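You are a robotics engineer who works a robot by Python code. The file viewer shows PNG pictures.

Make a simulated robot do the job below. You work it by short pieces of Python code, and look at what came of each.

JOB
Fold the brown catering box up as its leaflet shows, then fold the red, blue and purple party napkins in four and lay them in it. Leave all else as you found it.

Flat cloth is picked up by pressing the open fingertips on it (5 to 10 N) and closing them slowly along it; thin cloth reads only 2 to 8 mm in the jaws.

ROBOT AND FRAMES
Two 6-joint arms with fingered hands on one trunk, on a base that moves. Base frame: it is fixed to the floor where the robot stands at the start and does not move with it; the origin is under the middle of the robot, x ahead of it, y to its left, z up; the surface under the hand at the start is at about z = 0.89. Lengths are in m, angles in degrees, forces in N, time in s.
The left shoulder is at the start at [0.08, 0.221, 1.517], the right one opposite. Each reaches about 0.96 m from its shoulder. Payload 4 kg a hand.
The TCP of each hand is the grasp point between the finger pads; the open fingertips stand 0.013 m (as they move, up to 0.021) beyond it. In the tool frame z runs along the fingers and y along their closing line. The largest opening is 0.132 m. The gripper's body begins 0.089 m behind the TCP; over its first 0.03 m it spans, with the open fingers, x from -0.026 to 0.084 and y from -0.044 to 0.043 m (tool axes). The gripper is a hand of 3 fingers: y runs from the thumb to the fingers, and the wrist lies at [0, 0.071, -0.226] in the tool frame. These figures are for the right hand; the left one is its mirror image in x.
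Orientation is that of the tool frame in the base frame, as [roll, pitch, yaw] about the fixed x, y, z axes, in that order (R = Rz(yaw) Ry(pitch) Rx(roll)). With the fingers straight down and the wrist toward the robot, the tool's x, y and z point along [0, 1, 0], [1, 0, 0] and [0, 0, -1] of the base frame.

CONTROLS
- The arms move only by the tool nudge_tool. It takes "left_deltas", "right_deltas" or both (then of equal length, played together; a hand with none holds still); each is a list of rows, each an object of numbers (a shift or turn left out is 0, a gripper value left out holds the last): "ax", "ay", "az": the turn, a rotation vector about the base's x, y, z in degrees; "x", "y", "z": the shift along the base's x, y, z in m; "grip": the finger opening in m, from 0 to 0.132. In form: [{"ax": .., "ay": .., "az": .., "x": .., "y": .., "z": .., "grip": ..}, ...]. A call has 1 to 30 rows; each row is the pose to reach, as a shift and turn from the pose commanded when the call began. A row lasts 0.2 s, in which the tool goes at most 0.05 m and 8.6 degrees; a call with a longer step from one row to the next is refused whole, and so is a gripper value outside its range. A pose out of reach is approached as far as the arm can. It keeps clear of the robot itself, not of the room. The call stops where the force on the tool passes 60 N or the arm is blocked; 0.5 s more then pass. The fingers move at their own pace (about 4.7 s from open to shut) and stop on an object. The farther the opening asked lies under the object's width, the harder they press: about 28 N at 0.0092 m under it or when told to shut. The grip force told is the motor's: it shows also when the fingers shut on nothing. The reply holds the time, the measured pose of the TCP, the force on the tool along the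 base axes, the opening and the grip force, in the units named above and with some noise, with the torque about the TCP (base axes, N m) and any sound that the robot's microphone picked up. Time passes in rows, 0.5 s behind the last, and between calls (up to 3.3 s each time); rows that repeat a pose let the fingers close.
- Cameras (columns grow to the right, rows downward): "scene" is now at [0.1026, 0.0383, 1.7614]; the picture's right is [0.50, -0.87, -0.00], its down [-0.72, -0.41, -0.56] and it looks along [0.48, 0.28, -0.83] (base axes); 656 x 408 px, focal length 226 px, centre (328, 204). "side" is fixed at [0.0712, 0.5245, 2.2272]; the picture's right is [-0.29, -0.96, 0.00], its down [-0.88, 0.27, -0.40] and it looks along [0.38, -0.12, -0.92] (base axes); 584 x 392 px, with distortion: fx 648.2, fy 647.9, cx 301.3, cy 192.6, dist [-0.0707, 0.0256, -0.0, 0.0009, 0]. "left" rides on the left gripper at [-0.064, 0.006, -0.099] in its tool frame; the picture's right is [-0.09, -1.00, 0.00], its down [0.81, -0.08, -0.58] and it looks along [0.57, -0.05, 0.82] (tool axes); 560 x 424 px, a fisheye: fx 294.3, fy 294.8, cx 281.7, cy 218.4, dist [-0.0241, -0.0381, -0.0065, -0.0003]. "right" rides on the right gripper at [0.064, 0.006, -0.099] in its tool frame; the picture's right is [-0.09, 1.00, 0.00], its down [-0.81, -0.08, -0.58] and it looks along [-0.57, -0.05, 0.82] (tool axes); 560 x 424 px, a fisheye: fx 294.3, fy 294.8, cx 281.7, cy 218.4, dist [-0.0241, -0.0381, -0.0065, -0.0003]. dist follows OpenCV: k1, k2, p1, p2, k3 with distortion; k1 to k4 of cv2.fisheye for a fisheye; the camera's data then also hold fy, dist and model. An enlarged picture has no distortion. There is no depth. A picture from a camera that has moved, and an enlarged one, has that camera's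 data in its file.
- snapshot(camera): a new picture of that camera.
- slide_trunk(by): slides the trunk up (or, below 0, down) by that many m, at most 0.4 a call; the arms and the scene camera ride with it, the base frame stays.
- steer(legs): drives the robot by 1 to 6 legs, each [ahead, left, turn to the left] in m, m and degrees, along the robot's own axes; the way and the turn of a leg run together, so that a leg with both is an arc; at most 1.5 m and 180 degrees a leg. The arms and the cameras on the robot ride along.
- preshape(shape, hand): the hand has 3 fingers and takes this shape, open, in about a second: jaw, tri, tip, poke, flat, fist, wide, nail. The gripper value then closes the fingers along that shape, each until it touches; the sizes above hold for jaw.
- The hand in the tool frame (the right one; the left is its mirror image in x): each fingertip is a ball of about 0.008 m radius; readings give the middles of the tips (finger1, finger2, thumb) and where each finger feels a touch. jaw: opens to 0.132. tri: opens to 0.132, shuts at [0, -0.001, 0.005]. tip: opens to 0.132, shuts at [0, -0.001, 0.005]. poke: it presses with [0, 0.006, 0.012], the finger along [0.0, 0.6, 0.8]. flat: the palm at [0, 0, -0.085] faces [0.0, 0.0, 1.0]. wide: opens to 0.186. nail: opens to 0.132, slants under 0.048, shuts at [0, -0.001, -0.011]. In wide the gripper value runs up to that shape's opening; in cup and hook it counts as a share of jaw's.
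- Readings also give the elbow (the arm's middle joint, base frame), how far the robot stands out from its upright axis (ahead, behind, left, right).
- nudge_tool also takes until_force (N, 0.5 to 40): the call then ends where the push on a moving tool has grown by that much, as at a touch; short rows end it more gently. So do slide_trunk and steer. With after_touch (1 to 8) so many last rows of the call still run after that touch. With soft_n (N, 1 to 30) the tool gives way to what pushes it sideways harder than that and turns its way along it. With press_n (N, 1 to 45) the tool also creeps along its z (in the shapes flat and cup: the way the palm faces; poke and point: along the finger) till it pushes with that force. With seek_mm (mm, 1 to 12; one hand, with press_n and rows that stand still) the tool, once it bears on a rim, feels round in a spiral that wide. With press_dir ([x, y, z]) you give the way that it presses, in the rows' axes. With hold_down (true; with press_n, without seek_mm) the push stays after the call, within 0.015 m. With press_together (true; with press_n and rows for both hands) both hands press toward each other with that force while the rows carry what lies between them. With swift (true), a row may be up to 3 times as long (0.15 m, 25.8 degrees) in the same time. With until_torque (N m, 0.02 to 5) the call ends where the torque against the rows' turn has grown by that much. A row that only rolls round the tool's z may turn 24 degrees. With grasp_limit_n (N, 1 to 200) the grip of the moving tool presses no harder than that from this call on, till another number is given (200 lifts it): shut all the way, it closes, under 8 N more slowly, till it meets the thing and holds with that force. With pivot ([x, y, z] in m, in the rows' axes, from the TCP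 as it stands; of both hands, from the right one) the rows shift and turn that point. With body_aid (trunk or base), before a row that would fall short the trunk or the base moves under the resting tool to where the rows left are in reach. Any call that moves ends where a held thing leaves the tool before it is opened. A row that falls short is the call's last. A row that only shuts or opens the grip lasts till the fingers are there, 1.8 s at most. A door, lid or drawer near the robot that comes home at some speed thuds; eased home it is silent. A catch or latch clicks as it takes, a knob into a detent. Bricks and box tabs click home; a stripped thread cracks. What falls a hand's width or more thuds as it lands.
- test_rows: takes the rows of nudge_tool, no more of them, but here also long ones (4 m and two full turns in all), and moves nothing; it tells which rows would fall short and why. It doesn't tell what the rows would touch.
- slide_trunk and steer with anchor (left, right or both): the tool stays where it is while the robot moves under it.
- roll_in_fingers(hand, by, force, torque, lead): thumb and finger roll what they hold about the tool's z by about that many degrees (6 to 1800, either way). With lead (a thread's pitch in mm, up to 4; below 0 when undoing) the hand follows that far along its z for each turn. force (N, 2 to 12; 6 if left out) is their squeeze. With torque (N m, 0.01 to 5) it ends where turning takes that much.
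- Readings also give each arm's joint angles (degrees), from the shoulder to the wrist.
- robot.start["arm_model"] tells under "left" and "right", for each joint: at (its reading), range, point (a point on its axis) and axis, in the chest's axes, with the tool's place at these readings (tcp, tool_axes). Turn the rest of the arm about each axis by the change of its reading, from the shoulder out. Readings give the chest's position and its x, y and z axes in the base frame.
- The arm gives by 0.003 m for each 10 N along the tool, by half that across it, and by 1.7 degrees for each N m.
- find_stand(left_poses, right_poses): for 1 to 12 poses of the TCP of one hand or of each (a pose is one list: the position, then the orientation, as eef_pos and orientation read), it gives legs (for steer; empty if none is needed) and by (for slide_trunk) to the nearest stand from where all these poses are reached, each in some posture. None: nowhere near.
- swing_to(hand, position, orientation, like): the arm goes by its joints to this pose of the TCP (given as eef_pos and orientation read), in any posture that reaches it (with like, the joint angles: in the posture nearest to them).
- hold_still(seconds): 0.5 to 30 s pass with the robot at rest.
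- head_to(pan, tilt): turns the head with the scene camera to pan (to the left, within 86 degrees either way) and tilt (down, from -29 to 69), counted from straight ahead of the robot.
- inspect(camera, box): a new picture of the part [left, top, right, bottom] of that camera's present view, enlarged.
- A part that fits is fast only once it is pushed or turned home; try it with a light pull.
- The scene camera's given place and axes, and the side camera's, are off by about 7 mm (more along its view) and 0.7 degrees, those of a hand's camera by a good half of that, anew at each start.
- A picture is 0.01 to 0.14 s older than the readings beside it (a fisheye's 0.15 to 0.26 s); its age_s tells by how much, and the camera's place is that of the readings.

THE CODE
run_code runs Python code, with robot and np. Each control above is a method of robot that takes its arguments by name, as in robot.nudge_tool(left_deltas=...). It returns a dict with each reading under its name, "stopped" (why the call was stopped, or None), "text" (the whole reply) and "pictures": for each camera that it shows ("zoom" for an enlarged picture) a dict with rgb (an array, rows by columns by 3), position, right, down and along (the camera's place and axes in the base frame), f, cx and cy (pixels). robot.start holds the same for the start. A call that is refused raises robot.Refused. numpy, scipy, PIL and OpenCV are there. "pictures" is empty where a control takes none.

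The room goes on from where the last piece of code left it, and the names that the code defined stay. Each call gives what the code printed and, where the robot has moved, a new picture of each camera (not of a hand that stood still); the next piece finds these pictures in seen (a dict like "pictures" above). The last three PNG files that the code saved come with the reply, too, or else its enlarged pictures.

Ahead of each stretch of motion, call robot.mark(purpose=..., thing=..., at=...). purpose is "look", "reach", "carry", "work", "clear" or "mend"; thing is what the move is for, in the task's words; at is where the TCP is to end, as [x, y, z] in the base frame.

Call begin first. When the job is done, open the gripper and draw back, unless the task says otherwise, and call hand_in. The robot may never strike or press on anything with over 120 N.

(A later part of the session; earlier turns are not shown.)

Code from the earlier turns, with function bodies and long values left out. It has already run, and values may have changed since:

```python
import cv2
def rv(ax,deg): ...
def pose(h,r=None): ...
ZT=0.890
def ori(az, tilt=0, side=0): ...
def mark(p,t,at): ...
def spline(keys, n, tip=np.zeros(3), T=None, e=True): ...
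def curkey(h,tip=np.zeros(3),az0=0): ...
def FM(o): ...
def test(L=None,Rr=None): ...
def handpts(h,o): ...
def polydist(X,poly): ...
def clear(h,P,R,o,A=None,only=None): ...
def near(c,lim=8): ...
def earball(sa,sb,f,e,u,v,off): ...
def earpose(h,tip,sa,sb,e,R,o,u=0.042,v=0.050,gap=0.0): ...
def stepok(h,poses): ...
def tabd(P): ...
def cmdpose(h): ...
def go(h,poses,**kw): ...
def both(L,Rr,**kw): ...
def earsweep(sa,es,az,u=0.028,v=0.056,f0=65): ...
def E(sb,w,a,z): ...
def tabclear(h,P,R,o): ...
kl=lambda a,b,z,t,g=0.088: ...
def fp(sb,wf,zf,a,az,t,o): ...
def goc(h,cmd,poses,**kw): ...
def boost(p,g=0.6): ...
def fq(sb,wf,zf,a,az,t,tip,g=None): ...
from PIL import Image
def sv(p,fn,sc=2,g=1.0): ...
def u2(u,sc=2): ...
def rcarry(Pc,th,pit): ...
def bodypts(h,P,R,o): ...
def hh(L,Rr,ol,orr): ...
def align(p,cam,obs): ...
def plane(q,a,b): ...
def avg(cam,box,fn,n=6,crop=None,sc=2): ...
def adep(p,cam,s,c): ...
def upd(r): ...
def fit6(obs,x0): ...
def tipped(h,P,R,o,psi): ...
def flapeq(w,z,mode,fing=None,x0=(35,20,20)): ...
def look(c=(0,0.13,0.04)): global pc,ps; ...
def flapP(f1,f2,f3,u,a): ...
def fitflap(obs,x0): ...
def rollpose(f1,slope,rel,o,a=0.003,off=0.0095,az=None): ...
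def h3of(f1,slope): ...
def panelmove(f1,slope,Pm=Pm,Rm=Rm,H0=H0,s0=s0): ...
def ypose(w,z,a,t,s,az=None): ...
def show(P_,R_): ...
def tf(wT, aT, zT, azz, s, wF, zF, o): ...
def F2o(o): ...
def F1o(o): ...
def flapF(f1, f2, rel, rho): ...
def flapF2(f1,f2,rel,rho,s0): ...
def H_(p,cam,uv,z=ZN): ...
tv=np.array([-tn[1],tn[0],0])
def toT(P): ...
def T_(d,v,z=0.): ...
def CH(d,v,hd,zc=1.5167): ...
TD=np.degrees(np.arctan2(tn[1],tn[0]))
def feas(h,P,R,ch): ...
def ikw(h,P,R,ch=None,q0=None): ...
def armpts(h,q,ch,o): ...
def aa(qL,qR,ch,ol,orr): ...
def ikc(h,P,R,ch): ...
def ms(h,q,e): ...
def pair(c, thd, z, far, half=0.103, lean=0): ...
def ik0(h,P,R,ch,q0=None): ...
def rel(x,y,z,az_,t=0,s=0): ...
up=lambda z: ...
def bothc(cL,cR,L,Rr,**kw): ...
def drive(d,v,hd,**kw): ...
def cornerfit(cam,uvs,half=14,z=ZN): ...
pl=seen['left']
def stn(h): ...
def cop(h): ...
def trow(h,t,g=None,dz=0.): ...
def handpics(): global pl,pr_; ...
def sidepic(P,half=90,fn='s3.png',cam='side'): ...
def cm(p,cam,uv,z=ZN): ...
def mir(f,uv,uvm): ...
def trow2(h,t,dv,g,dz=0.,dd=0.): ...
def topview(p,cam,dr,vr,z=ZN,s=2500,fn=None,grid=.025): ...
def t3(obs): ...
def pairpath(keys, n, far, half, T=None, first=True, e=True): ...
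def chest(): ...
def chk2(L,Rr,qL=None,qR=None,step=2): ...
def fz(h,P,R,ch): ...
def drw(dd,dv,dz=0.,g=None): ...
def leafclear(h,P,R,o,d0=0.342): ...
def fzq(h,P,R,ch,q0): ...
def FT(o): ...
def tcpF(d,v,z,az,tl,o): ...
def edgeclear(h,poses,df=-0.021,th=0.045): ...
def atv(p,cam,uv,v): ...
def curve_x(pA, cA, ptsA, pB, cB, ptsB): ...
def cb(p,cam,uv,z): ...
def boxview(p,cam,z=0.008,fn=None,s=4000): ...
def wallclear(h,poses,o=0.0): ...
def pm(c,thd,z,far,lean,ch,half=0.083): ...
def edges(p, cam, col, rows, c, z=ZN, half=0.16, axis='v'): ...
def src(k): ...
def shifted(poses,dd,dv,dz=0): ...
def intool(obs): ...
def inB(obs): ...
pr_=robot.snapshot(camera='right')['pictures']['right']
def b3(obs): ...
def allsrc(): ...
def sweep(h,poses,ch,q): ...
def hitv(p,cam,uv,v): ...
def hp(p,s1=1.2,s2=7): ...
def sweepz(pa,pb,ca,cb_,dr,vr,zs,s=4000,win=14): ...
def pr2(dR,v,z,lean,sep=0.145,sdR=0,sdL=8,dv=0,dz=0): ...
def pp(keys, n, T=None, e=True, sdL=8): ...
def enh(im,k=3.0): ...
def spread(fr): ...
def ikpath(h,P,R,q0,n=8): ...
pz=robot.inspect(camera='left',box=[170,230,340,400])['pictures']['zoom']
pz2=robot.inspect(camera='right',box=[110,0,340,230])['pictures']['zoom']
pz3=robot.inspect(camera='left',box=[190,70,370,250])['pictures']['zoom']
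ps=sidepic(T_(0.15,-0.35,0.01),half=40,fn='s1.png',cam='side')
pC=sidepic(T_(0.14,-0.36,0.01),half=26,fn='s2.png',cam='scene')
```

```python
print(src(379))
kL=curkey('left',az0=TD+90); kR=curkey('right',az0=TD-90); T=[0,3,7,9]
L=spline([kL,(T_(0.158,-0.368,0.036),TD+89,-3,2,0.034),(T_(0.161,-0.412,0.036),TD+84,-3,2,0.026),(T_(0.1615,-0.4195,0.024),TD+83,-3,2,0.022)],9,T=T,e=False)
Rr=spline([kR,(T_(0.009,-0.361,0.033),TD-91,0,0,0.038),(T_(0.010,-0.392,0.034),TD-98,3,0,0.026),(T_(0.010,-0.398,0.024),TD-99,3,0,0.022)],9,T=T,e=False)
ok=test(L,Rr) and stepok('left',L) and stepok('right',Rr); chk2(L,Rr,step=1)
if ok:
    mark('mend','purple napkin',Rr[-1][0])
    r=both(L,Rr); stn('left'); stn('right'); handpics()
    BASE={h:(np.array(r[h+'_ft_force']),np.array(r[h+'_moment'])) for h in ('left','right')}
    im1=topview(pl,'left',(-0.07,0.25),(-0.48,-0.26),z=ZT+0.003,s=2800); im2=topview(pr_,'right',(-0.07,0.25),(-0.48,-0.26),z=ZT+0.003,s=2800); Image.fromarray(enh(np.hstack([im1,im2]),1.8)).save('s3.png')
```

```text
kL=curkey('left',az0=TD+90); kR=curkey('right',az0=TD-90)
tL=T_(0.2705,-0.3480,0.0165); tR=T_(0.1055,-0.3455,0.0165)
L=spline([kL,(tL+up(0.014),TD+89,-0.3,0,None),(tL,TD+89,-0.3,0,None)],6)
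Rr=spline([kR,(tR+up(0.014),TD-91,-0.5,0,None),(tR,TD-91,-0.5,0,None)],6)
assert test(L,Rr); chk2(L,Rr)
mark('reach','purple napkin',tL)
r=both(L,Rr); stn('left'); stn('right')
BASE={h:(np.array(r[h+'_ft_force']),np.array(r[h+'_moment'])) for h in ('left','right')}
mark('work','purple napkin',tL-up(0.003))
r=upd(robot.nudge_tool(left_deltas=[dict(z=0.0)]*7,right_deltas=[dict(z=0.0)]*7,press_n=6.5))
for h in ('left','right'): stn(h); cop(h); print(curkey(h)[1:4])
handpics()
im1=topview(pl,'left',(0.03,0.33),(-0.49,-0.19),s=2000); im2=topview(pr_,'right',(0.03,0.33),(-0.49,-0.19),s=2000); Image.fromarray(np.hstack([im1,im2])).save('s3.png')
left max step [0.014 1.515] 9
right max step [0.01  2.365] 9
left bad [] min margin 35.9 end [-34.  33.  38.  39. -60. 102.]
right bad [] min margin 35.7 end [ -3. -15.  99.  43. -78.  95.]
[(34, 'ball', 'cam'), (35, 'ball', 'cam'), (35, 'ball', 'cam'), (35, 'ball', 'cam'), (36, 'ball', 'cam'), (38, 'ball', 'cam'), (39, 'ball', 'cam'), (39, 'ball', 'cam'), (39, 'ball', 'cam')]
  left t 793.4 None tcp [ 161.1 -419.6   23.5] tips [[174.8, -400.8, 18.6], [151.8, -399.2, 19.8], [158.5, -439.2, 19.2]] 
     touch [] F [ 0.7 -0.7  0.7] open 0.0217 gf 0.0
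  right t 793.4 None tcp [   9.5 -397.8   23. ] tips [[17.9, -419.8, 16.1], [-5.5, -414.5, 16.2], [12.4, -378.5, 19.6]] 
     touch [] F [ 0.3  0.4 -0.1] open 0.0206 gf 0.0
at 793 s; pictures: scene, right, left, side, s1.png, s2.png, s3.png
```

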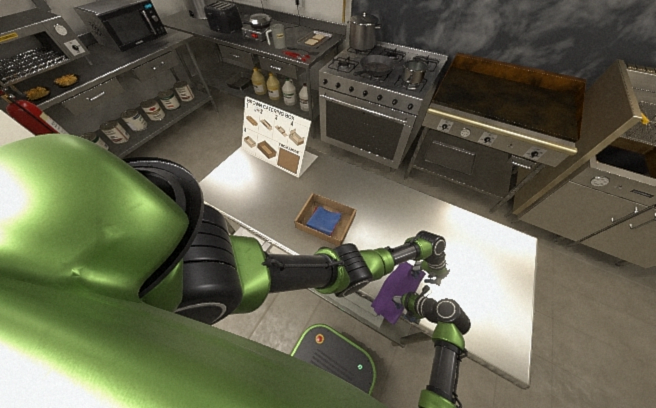

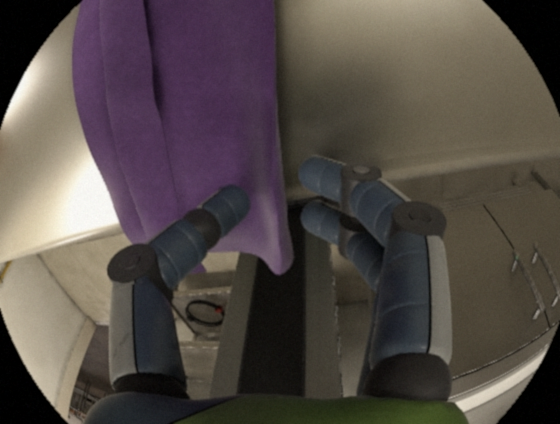

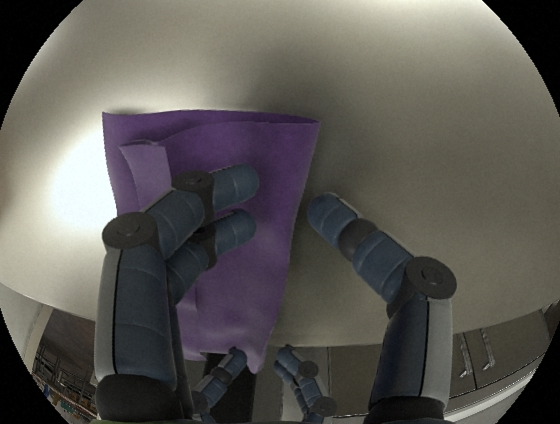

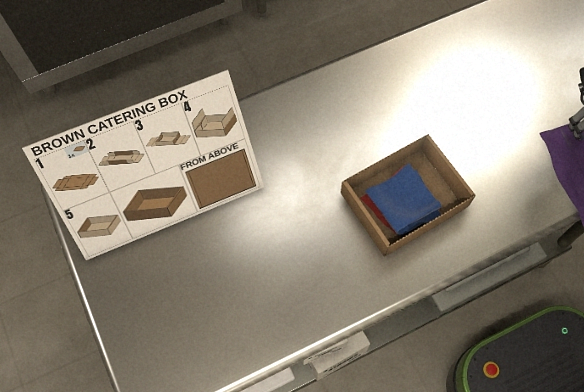

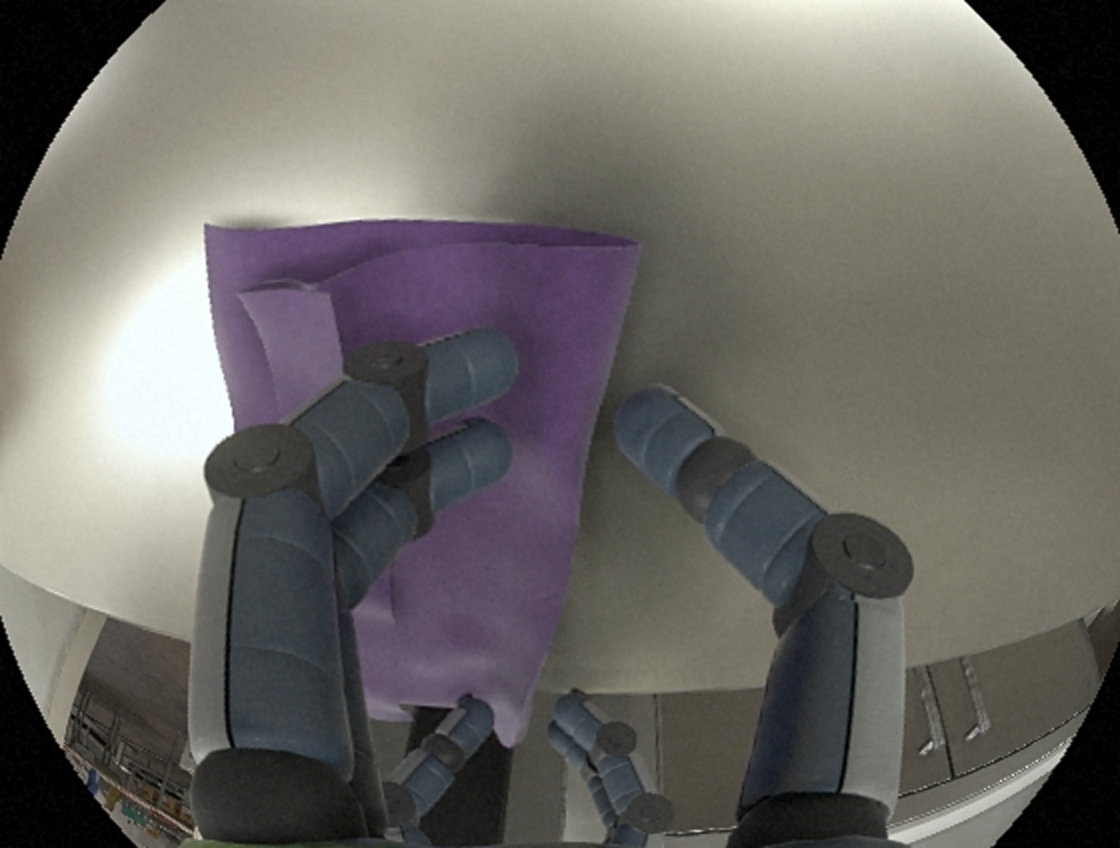

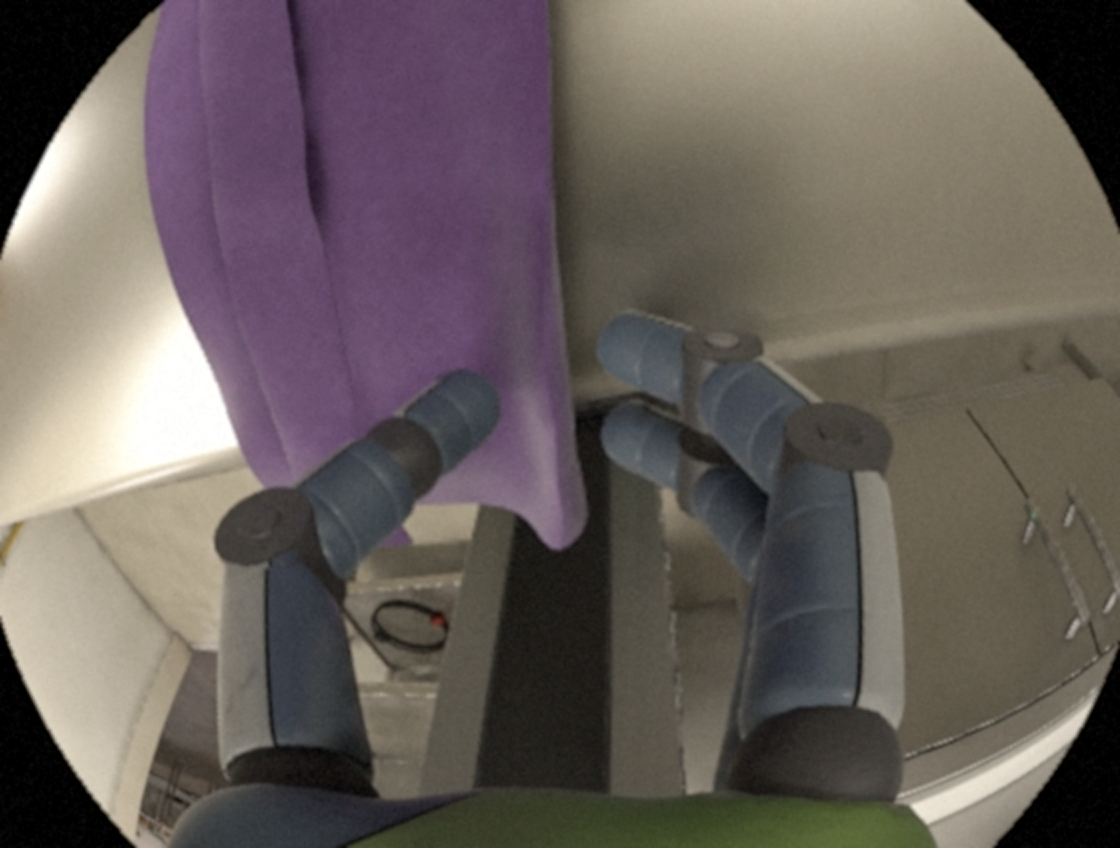

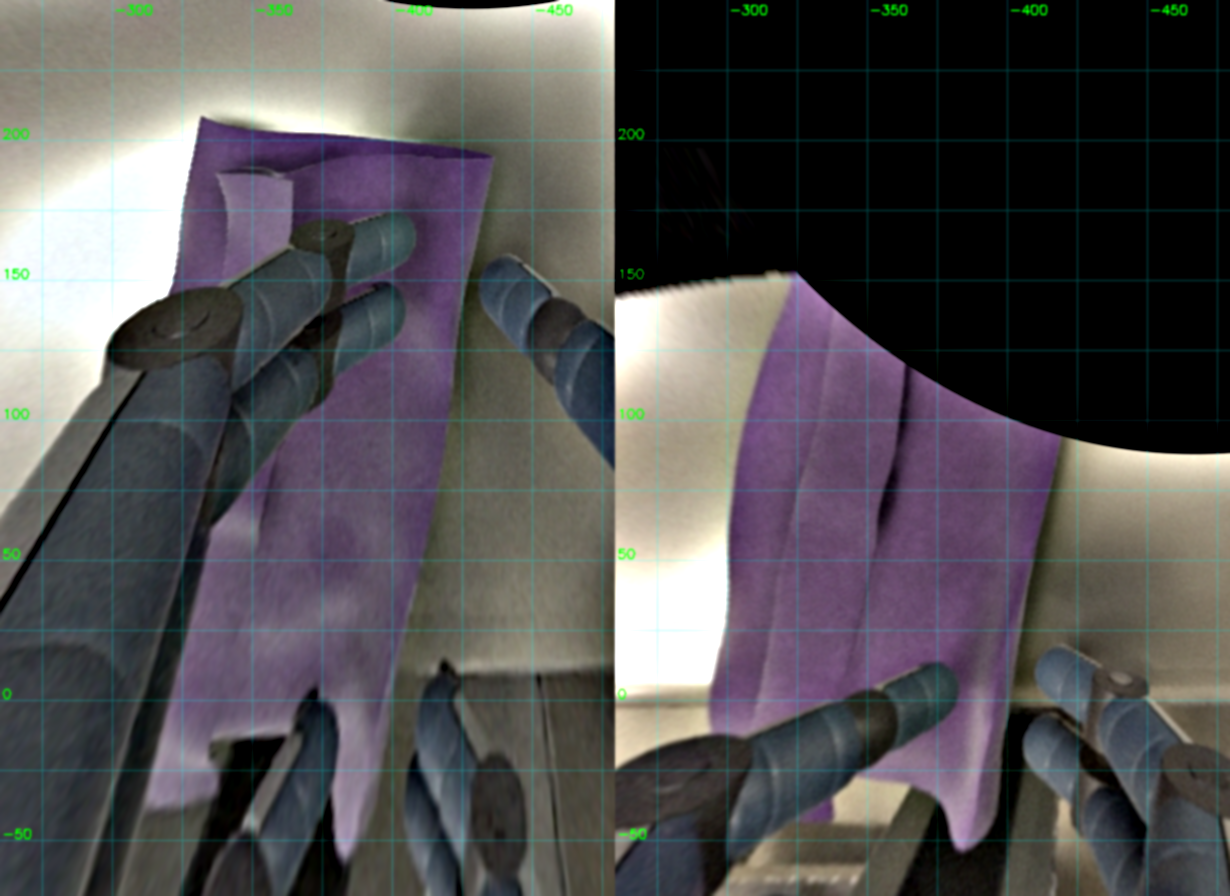

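```python
kL=curkey('left',az0=TD+83); kR=curkey('right',az0=TD-99)
tL=T_(0.1615,-0.4205,0.0145); tR=T_(0.0115,-0.3935,0.0145)
L=spline([kL,(tL,TD+81,-4.5,1,None)],3,e=False); Rr=spline([kR,(tR,TD-100,1.3,0,None)],3,e=False)
L+= [L[-1]]*5; Rr+=[Rr[-1]]*5
assert test(L,Rr); chk2(L,Rr)
mark('mend','purple napkin',tR)
r=both(L[:3],Rr[:3]); stn('left'); stn('right')
r=upd(robot.nudge_tool(left_deltas=[dict(z=0.0)]*6,right_deltas=[dict(z=0.0)]*6,press_n=6,press_dir=[0,0,-1]))
for h in ('left','right'): stn(h); cop(h)
handpics()
```

```text
left bad [] min margin 31.1 end [-35.  35.  33.  38. -58.  99.]
right bad [] min margin 38.0 end [ -5. -15.  98.  41. -75.  97.]
[(38, 'ball', 'cam'), (34, 'ball', 'cam'), (34, 'ball', 'cam'), (34, 'ball', 'cam')]
  left t 794.5 None tcp [ 161.6 -420.3   15.7] tips [[176.1, -401.8, 11.6], [153.0, -399.5, 12.3], [158.5, -438.8, 9.7]] 
     touch [None, None, [163.3, -440.5, -0.5]] F [ 1.2 -1.1  4.4] open 0.022 gf 0.0
  right t 794.5 None tcp [  11.1 -393.7   15.2] tips [[19.2, -416.1, 9.1], [-4.1, -410.4, 9.0], [14.4, -374.6, 11.1]] 
     touch [] F [ 0.3 -0.   0.4] open 0.0206 gf 0.0
  left t 796.2 None tcp [ 161.6 -420.4   15.5] tips [[176.0, -401.9, 11.4], [153.0, -399.6, 12.0], [158.5, -438.9, 9.5]] 
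     touch [None, None, [162.5, -440.3, -0.7]] F [1.5 0.9 6.5] open 0.0226 gf 0.1
     left F tool [-0.5  2.1 -5.7] M [0.1   0.198 0.027] cop y -22.6 tips [[-0.0115, 0.0201, 0.0055], [0.0116, 0.0189, 0.0051], [0.0002, -0.0192, 0.0045]]
  right t 796.2 None tcp [  11.7 -393.1   14.3] tips [[20.1, -413.0, 9.1], [-3.8, -409.9, 9.1], [15.0, -374.0, 10.2]] 
     touch [[18.5, -411.7, -0.3], [-4.6, -408.3, -0.7], None] F [-1.  -0.8  6.8] open 0.0226 gf 0.0
     right F tool [-1.   1.2 -6.9] M [-0.011 -0.03  -0.009] cop y -0.7 tips [[0.0117, 0.0183, 0.0049], [-0.0124, 0.0193, 0.0048], [-0.0001, -0.0193, 0.0045]]
at 796 s; pictures: scene, right, left, side, s1.png, s2.png
```

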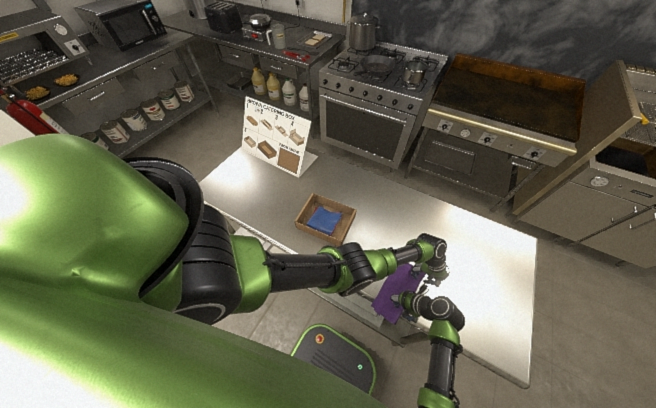

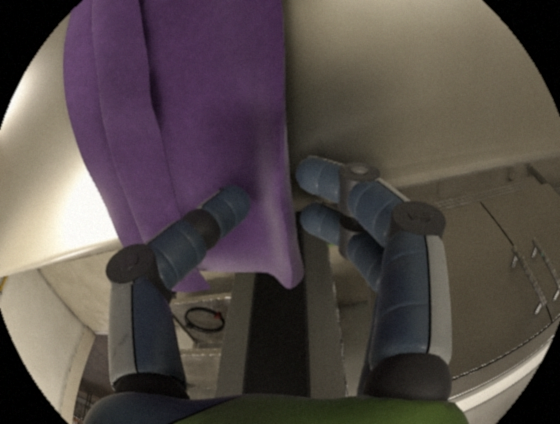

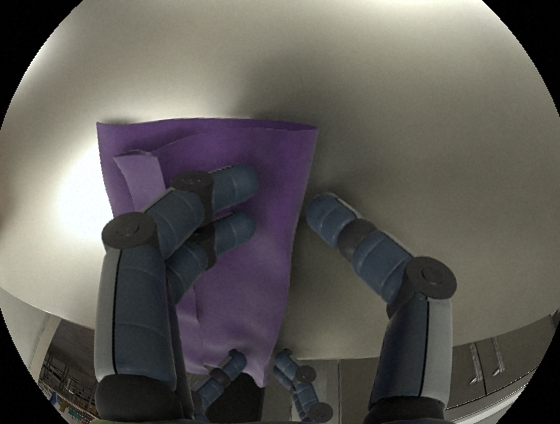

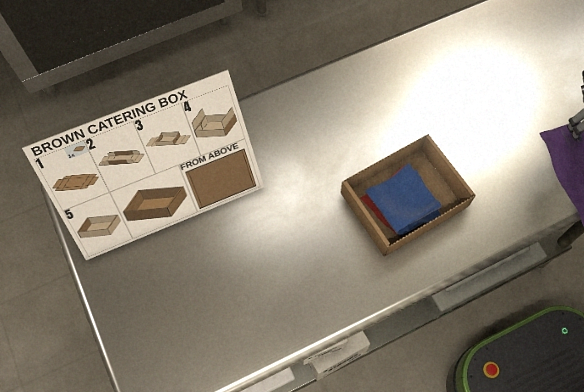

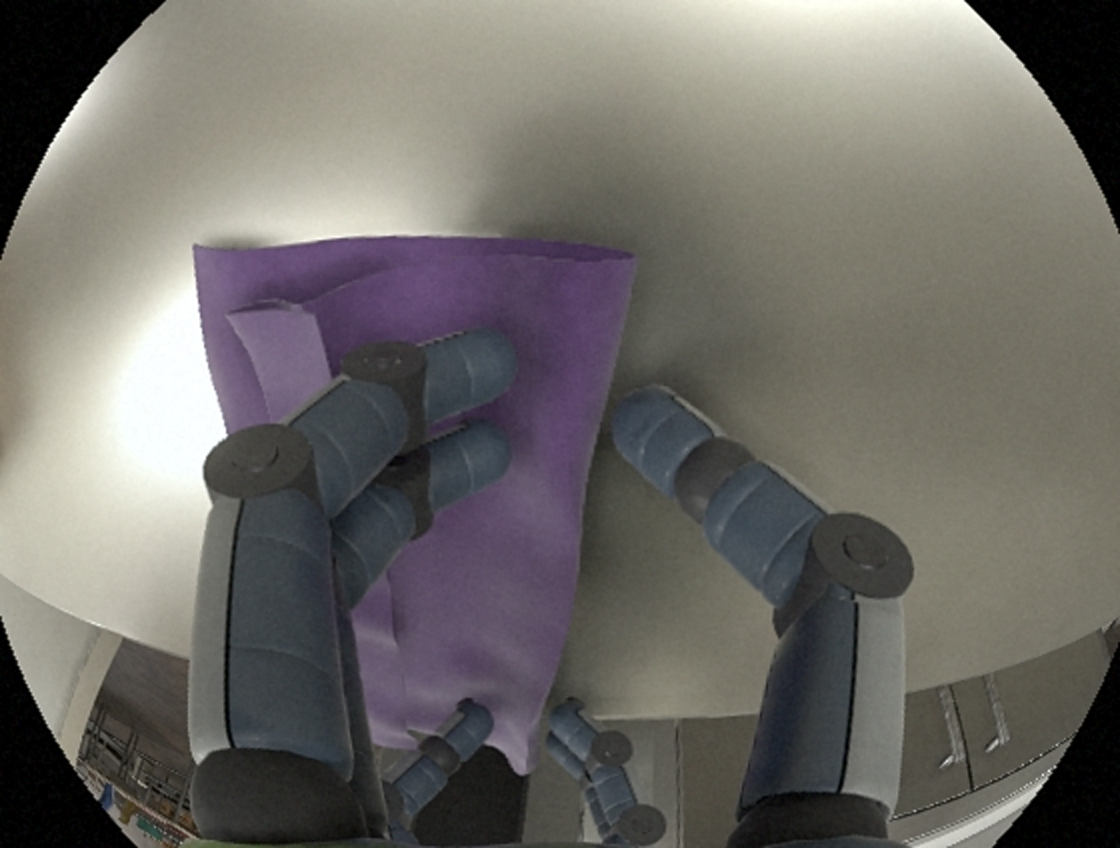

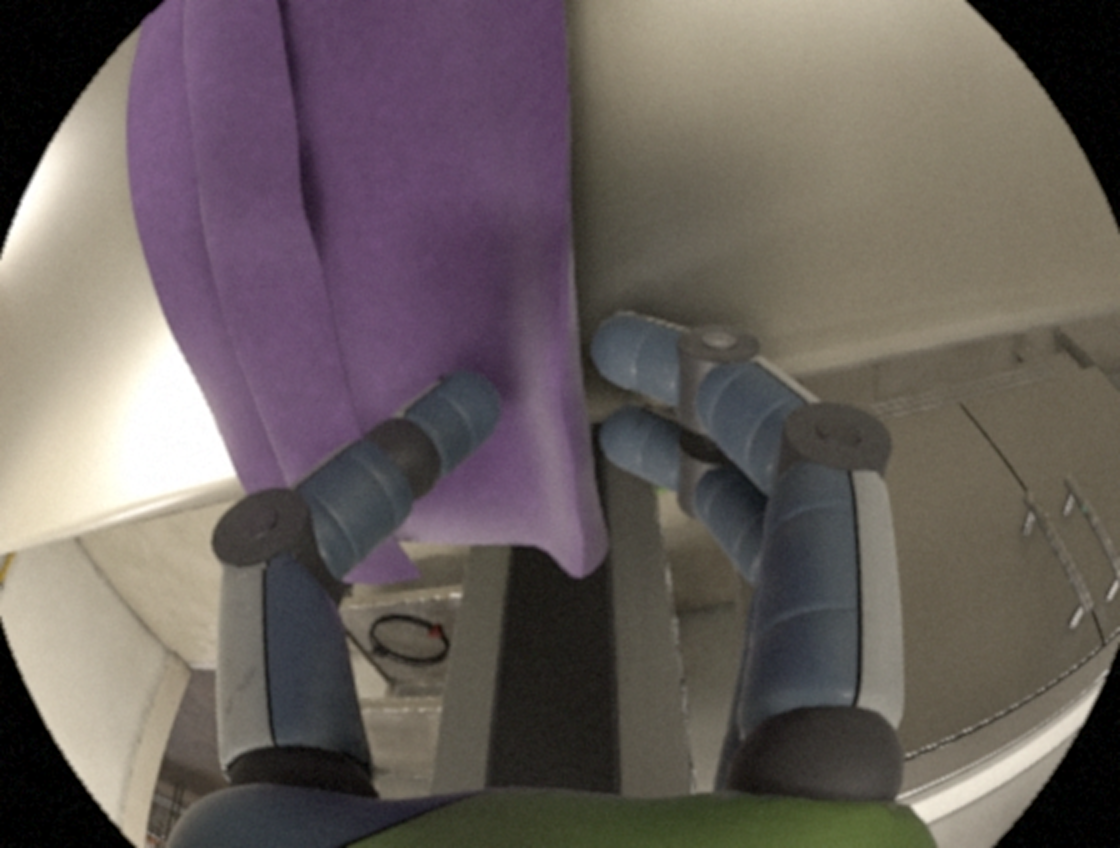

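```python
PL0,RL=cmdpose('left'); PR0,RR=cmdpose('right')
u=rv([0,0,1],-9.5)@tv
G=(0.022,0.019,0.015,0.011,0.007,0.003,0.0,0.0)
L=[(PL0-u*(0.022-g)/2*0.9-up(0.0004),ori(TD+81,-3,1),g) for g in G]; Rr=[(PR0-u*(0.022-g)/2*0.9,RR,g) for g in G]
r=both(L,Rr,press_n=6,press_dir=[0,0,-1],grasp_limit_n=12)
for h in ('left','right'): stn(h)
handpics()
im1=topview(pl,'left',(-0.07,0.25),(-0.48,-0.26),z=ZT+0.003,s=2800); im2=topview(pr_,'right',(-0.07,0.25),(-0.48,-0.26),z=ZT+0.003,s=2800); Image.fromarray(enh(np.hstack([im1,im2]),1.8)).save('s3.png')
```

```text
left t 798.7 None tcp [ 160.7 -430.    12.2] tips [[173.2, -424.7, 10.3], [149.9, -421.3, 9.3], [159.4, -435.7, 10.8]] 
     touch [] F [0.9 0.5 6.6] open 0.0078 gf 11.9
  right t 798.7 None tcp [  10.7 -402.7   11.3] tips [[22.2, -410.4, 8.8], [-2.1, -406.7, 8.5], [12.0, -395.9, 11.9]] 
     touch [[18.4, -406.9, -0.5], [-3.4, -403.7, -0.1], None] F [1.4 1.3 6. ] open 0.009 gf 12.0
at 799 s; pictures: scene, right, left, side, s1.png, s2.png, s3.png
```

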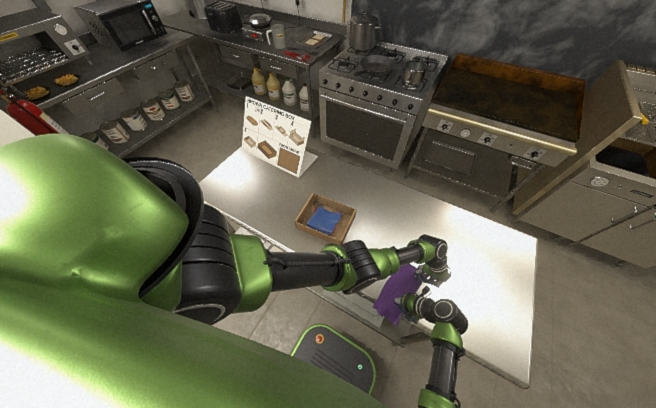

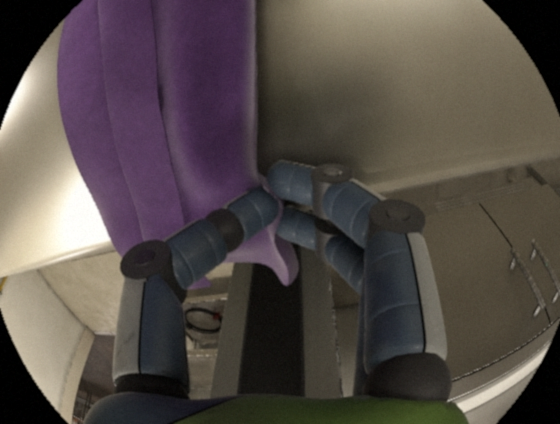

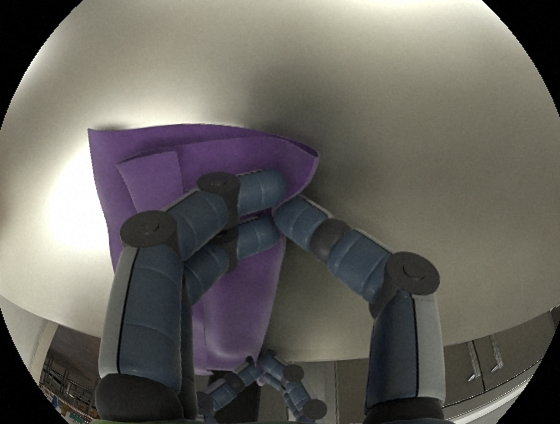

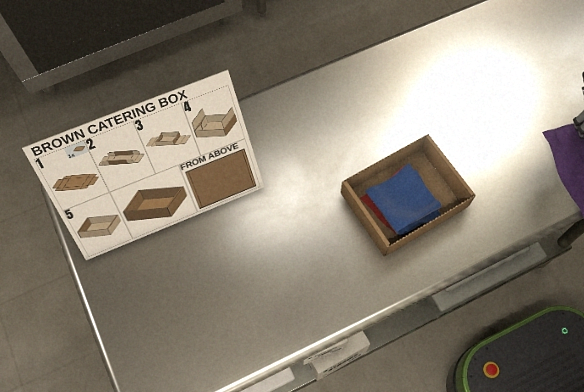

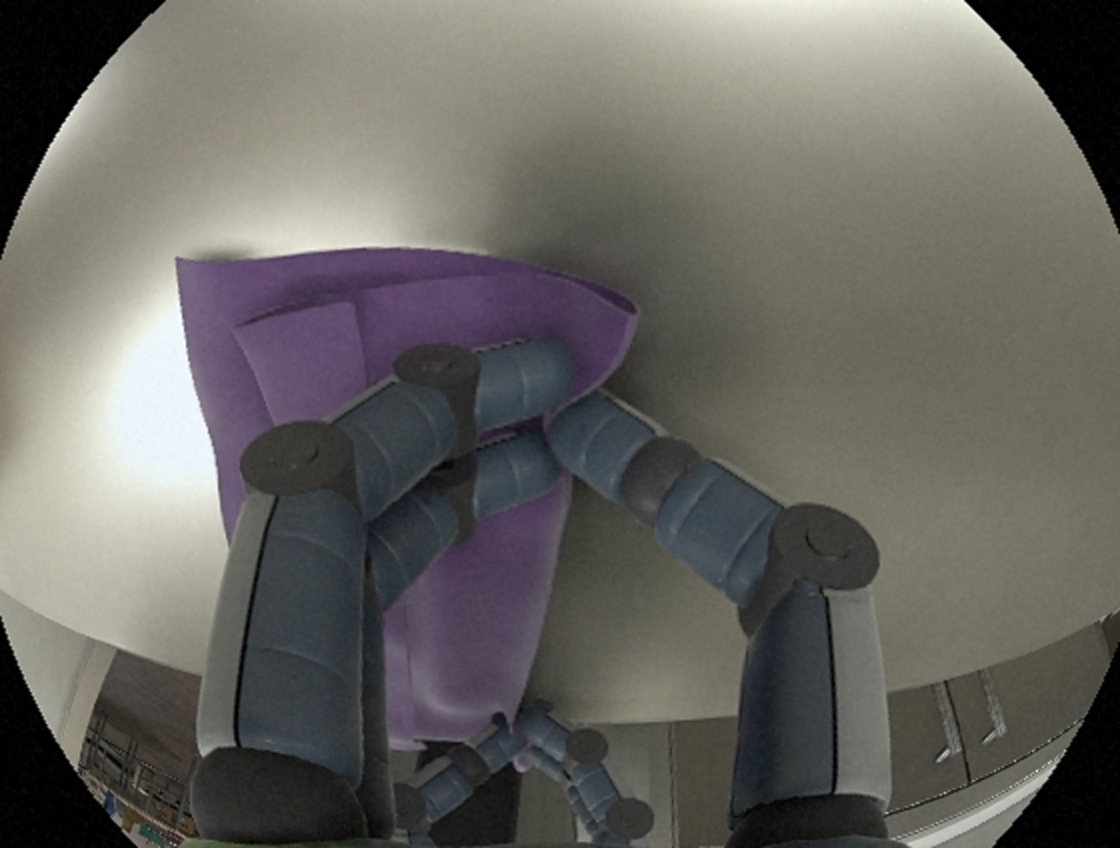

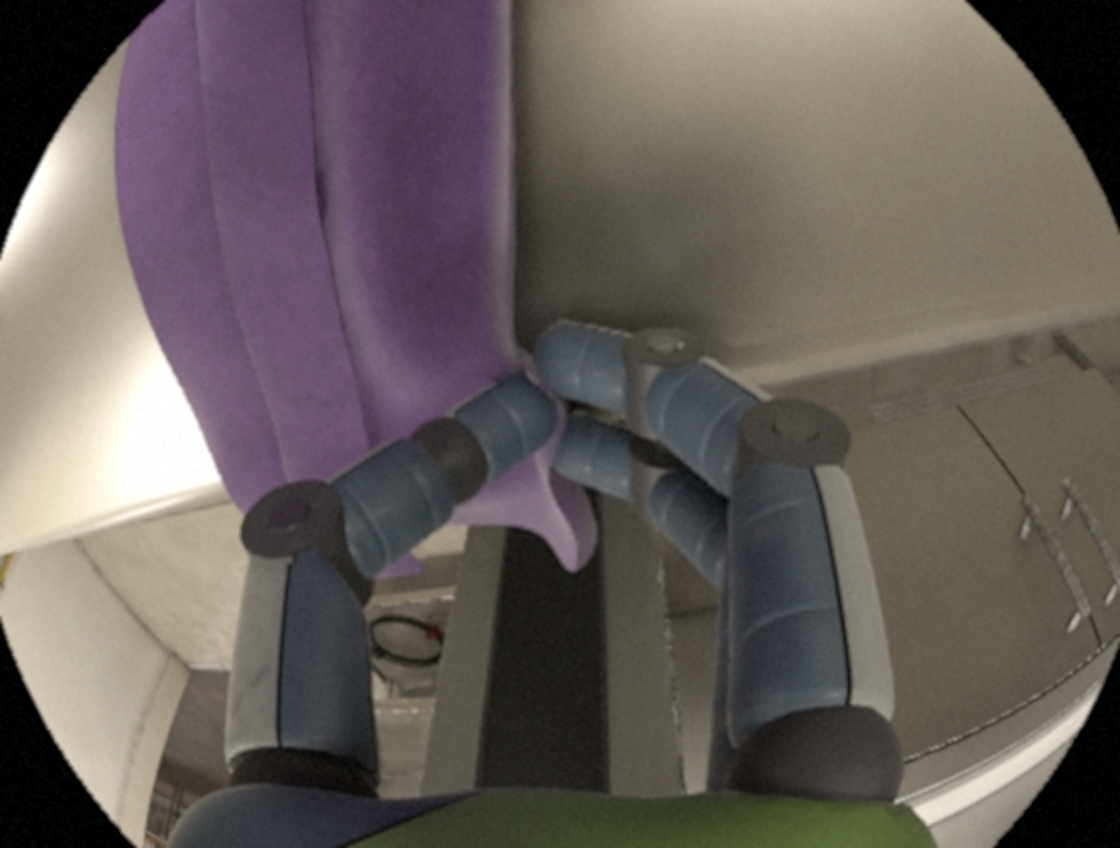

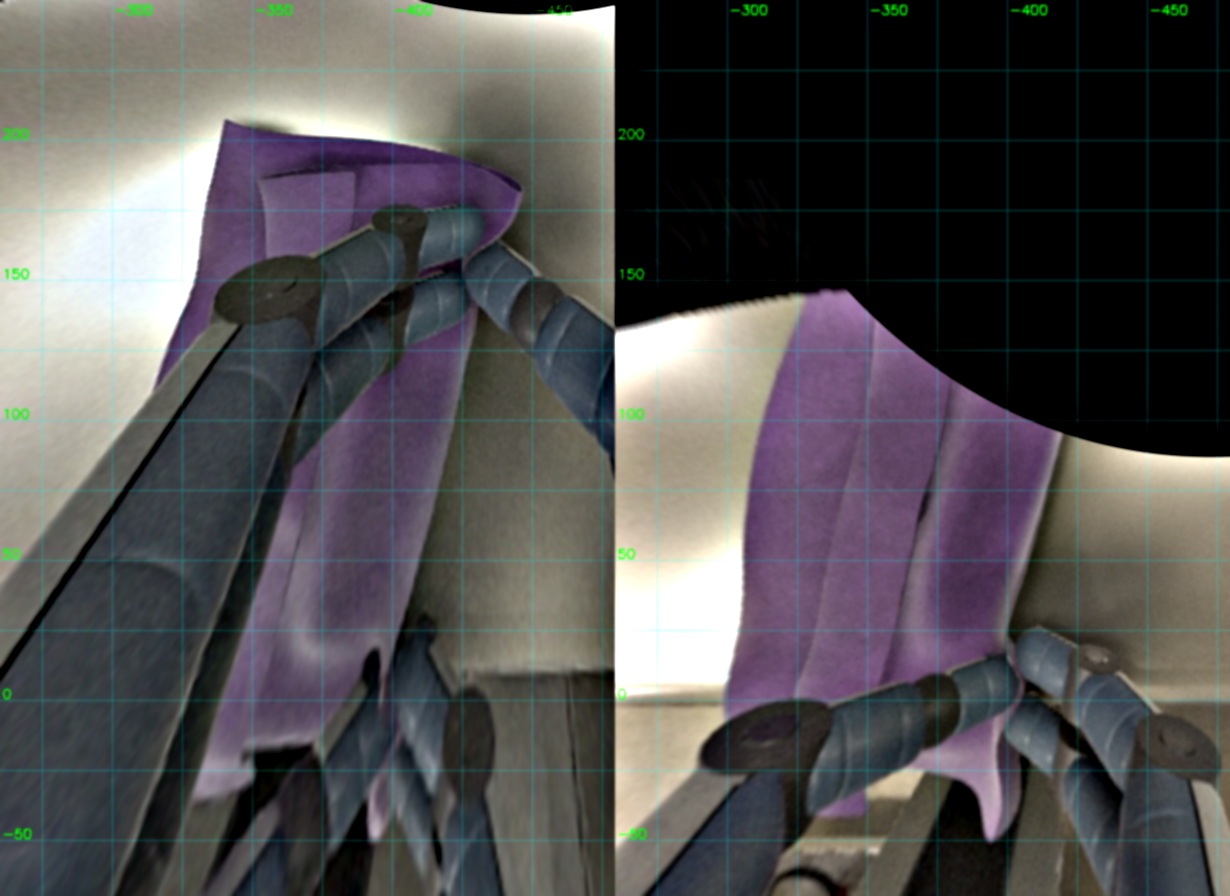

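```python
pz=robot.inspect(camera='left',box=[220,110,350,260])['pictures']['zoom']
pz2=robot.inspect(camera='right',box=[210,140,340,300])['pictures']['zoom']
for p,fn in ((pz,'s1.png'),(pz2,'s2.png')):
    Image.fromarray(enh(cv2.resize(boost(p,0.6),None,fx=2,fy=2,interpolation=cv2.INTER_CUBIC),1.6)).save(fn)
print(np.linalg.norm(pose('left')[0]-pose('right')[0]))
def pq(keys,n,T=None,e=True,sep=0.152,sdL=4):
    # keys: (dR,vR,z,turn of the pair,lean,grip)
    KL=[curkey('left',az0=TD+85)]; KR=[curkey('right',az0=TD-95)]
    for dR,v,z,th,ln,g in keys:
        c,s=np.cos(np.radians(th)),np.sin(np.radians(th))
        KL.append((T_(dR+sep*c,v+sep*s,z),TD+90+th,ln,sdL,g)); KR.append((T_(dR,v,z),TD-90+th,-ln,0,g))
    return spline(KL,n,T=T,e=e),spline(KR,n,T=T,e=e)
L,Rr=pq([(0.0107,-0.400,0.022,-10.3,-2,None),(0.0107,-0.375,0.055,-9,0,None),(0.011,-0.335,0.105,-5,0,None),(0.011,-0.305,0.150,0,0,None)],16,T=[0,2.5,6.5,11.5,16],e=False,sep=0.1525)
print([round(1000*np.linalg.norm(a[0]-b[0]),1) for a,b in zip(L,Rr)])
ok=test(L,Rr) and stepok('left',L) and stepok('right',Rr); chk2(L,Rr,step=2);
```

```text
0.15246907883239805
[np.float64(152.5), np.float64(152.5), np.float64(152.5), np.float64(152.5), np.float64(152.5), np.float64(152.5), np.float64(152.5), np.float64(152.5), np.float64(152.5), np.float64(152.5), np.float64(152.5), np.float64(152.5), np.float64(152.5), np.float64(152.4), np.float64(152.5), np.float64(152.5)]
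left max step [0.015 1.814] 16
right max step [0.013 1.231] 16
left bad [] min margin 21.6 end [-22.  18.  84.  38. -88. 117.]
right bad [] min margin 25.5 end [-22. -10. 116.  37. -89. 117.]
[(39, 'ball', 'cam'), (42, 'ball', 'cam'), (42, 'ball', 'cam'), (42, 'ball', 'cam'), (42, 'ball', 'cam'), (42, 'ball', 'cam'), (42, 'ball', 'cam'), (42, 'ball', 'cam')]
at 799 s; pictures: scene, side, s1.png, s2.png
```

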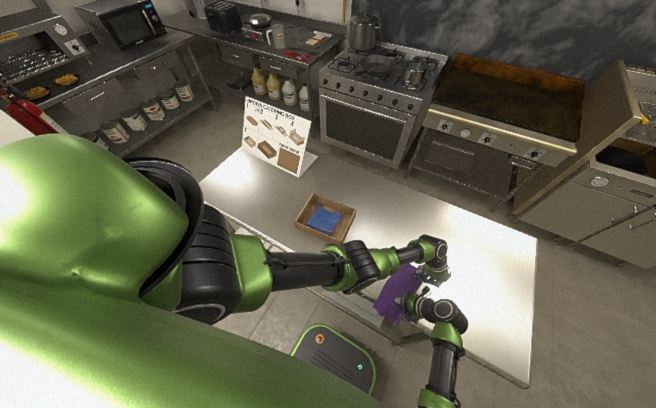

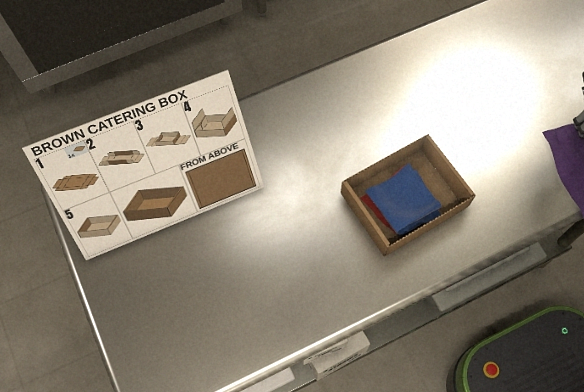

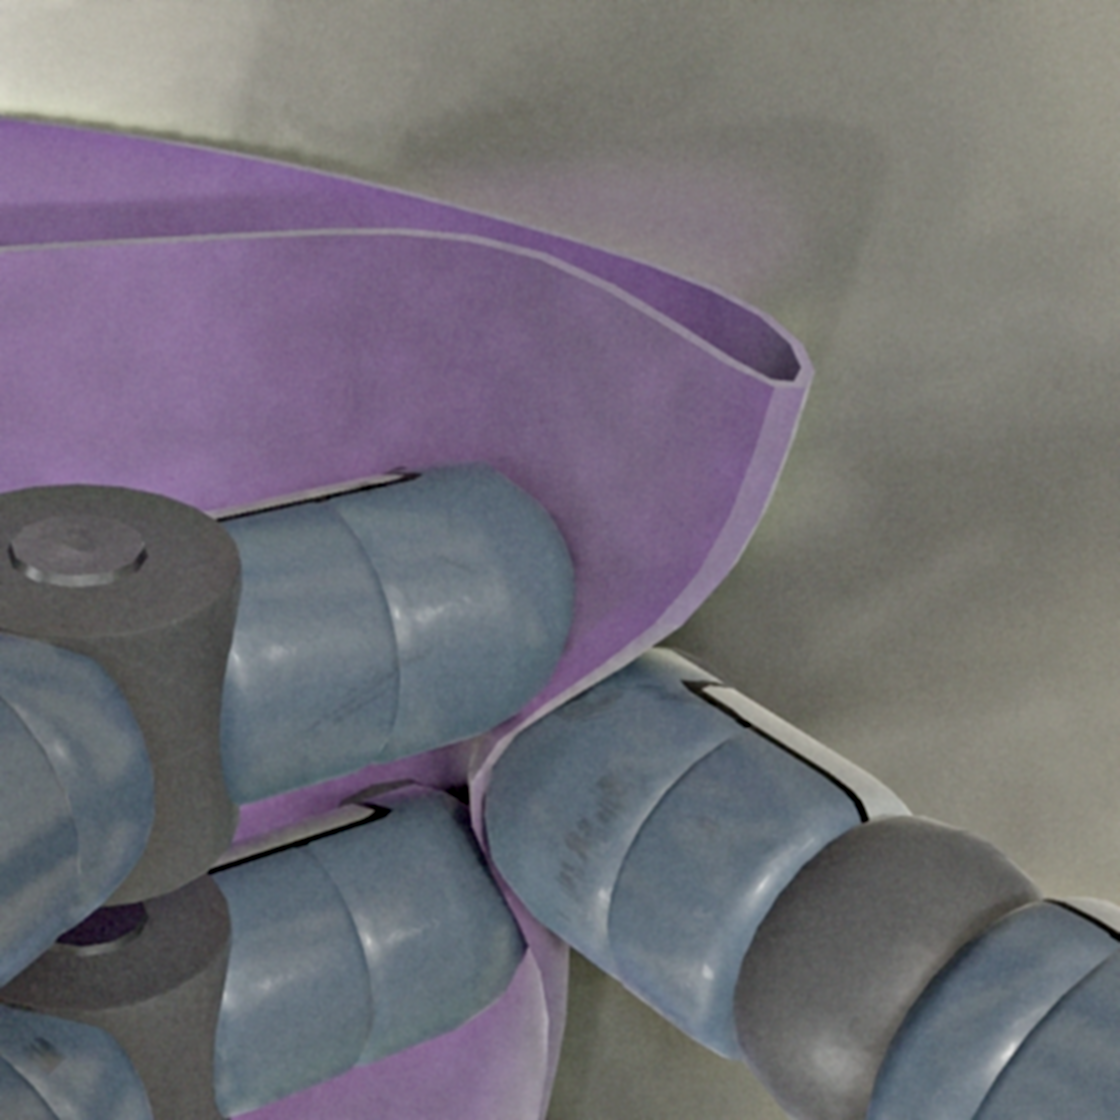

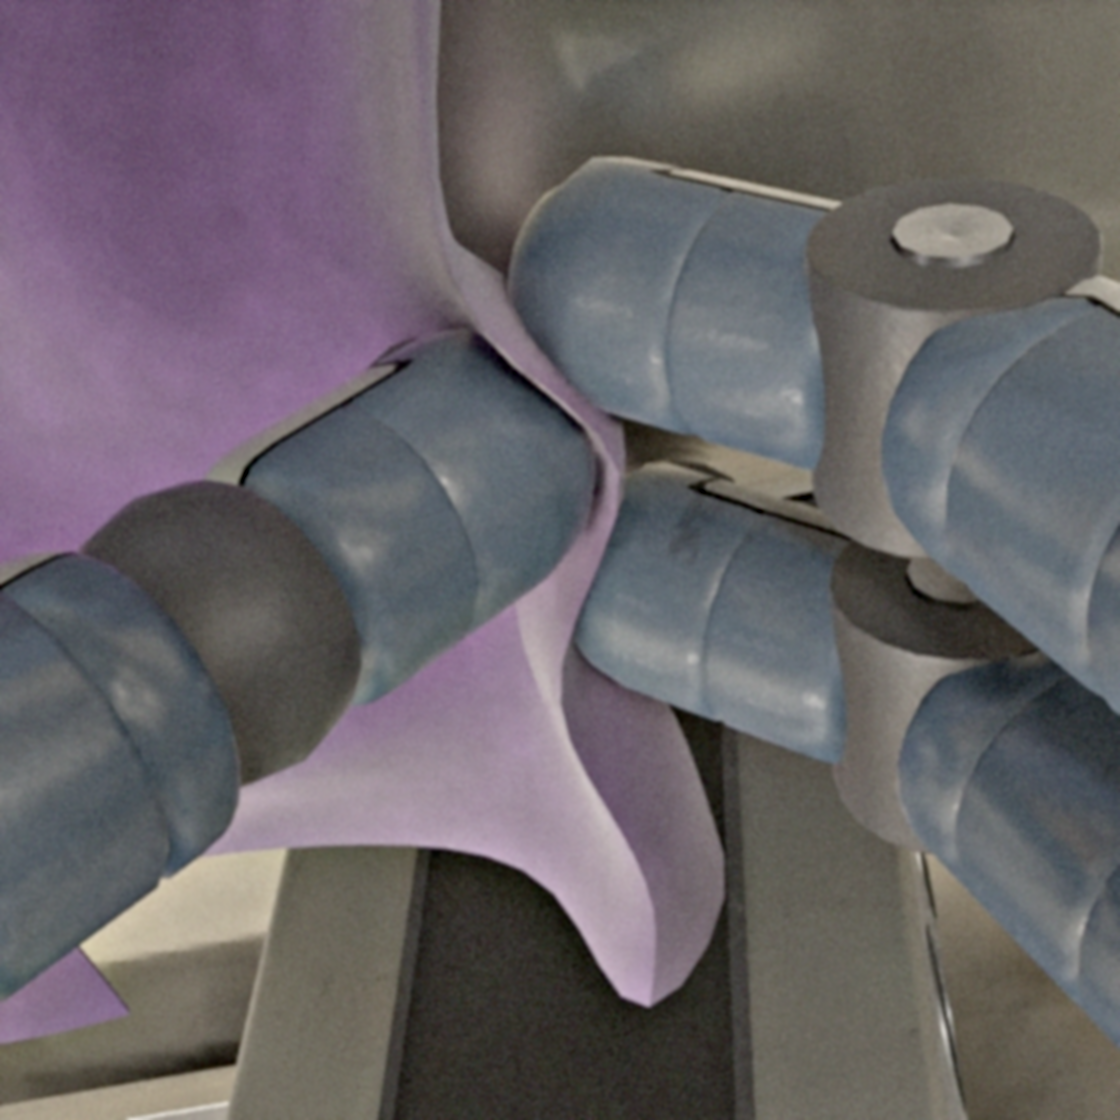

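```python
mark('mend','purple napkin',Rr[-1][0])
r=both(L,Rr); stn('left'); stn('right'); handpics()
ps=sidepic(T_(0.09,-0.30,0.07),half=80,fn='s3.png',cam='side')
```

```text
left t 803.2 None tcp [ 162.4 -304.7  147.1] tips [[174.4, -298.8, 142.4], [150.1, -297.5, 144.0], [162.1, -310.6, 146.0]] 
     touch [] F [ 1.3 -1.2  0.9] open 0.0043 gf 12.0
  right t 803.2 None tcp [  10.4 -305.2  147. ] tips [[23.0, -310.8, 144.6], [-1.6, -311.4, 144.4], [11.0, -299.4, 146.7]] 
     touch [] F [ 0.4 -0.3 -0.6] open 0.0078 gf 12.1
at 803 s; pictures: scene, right, left, side, s1.png, s2.png, s3.png
```

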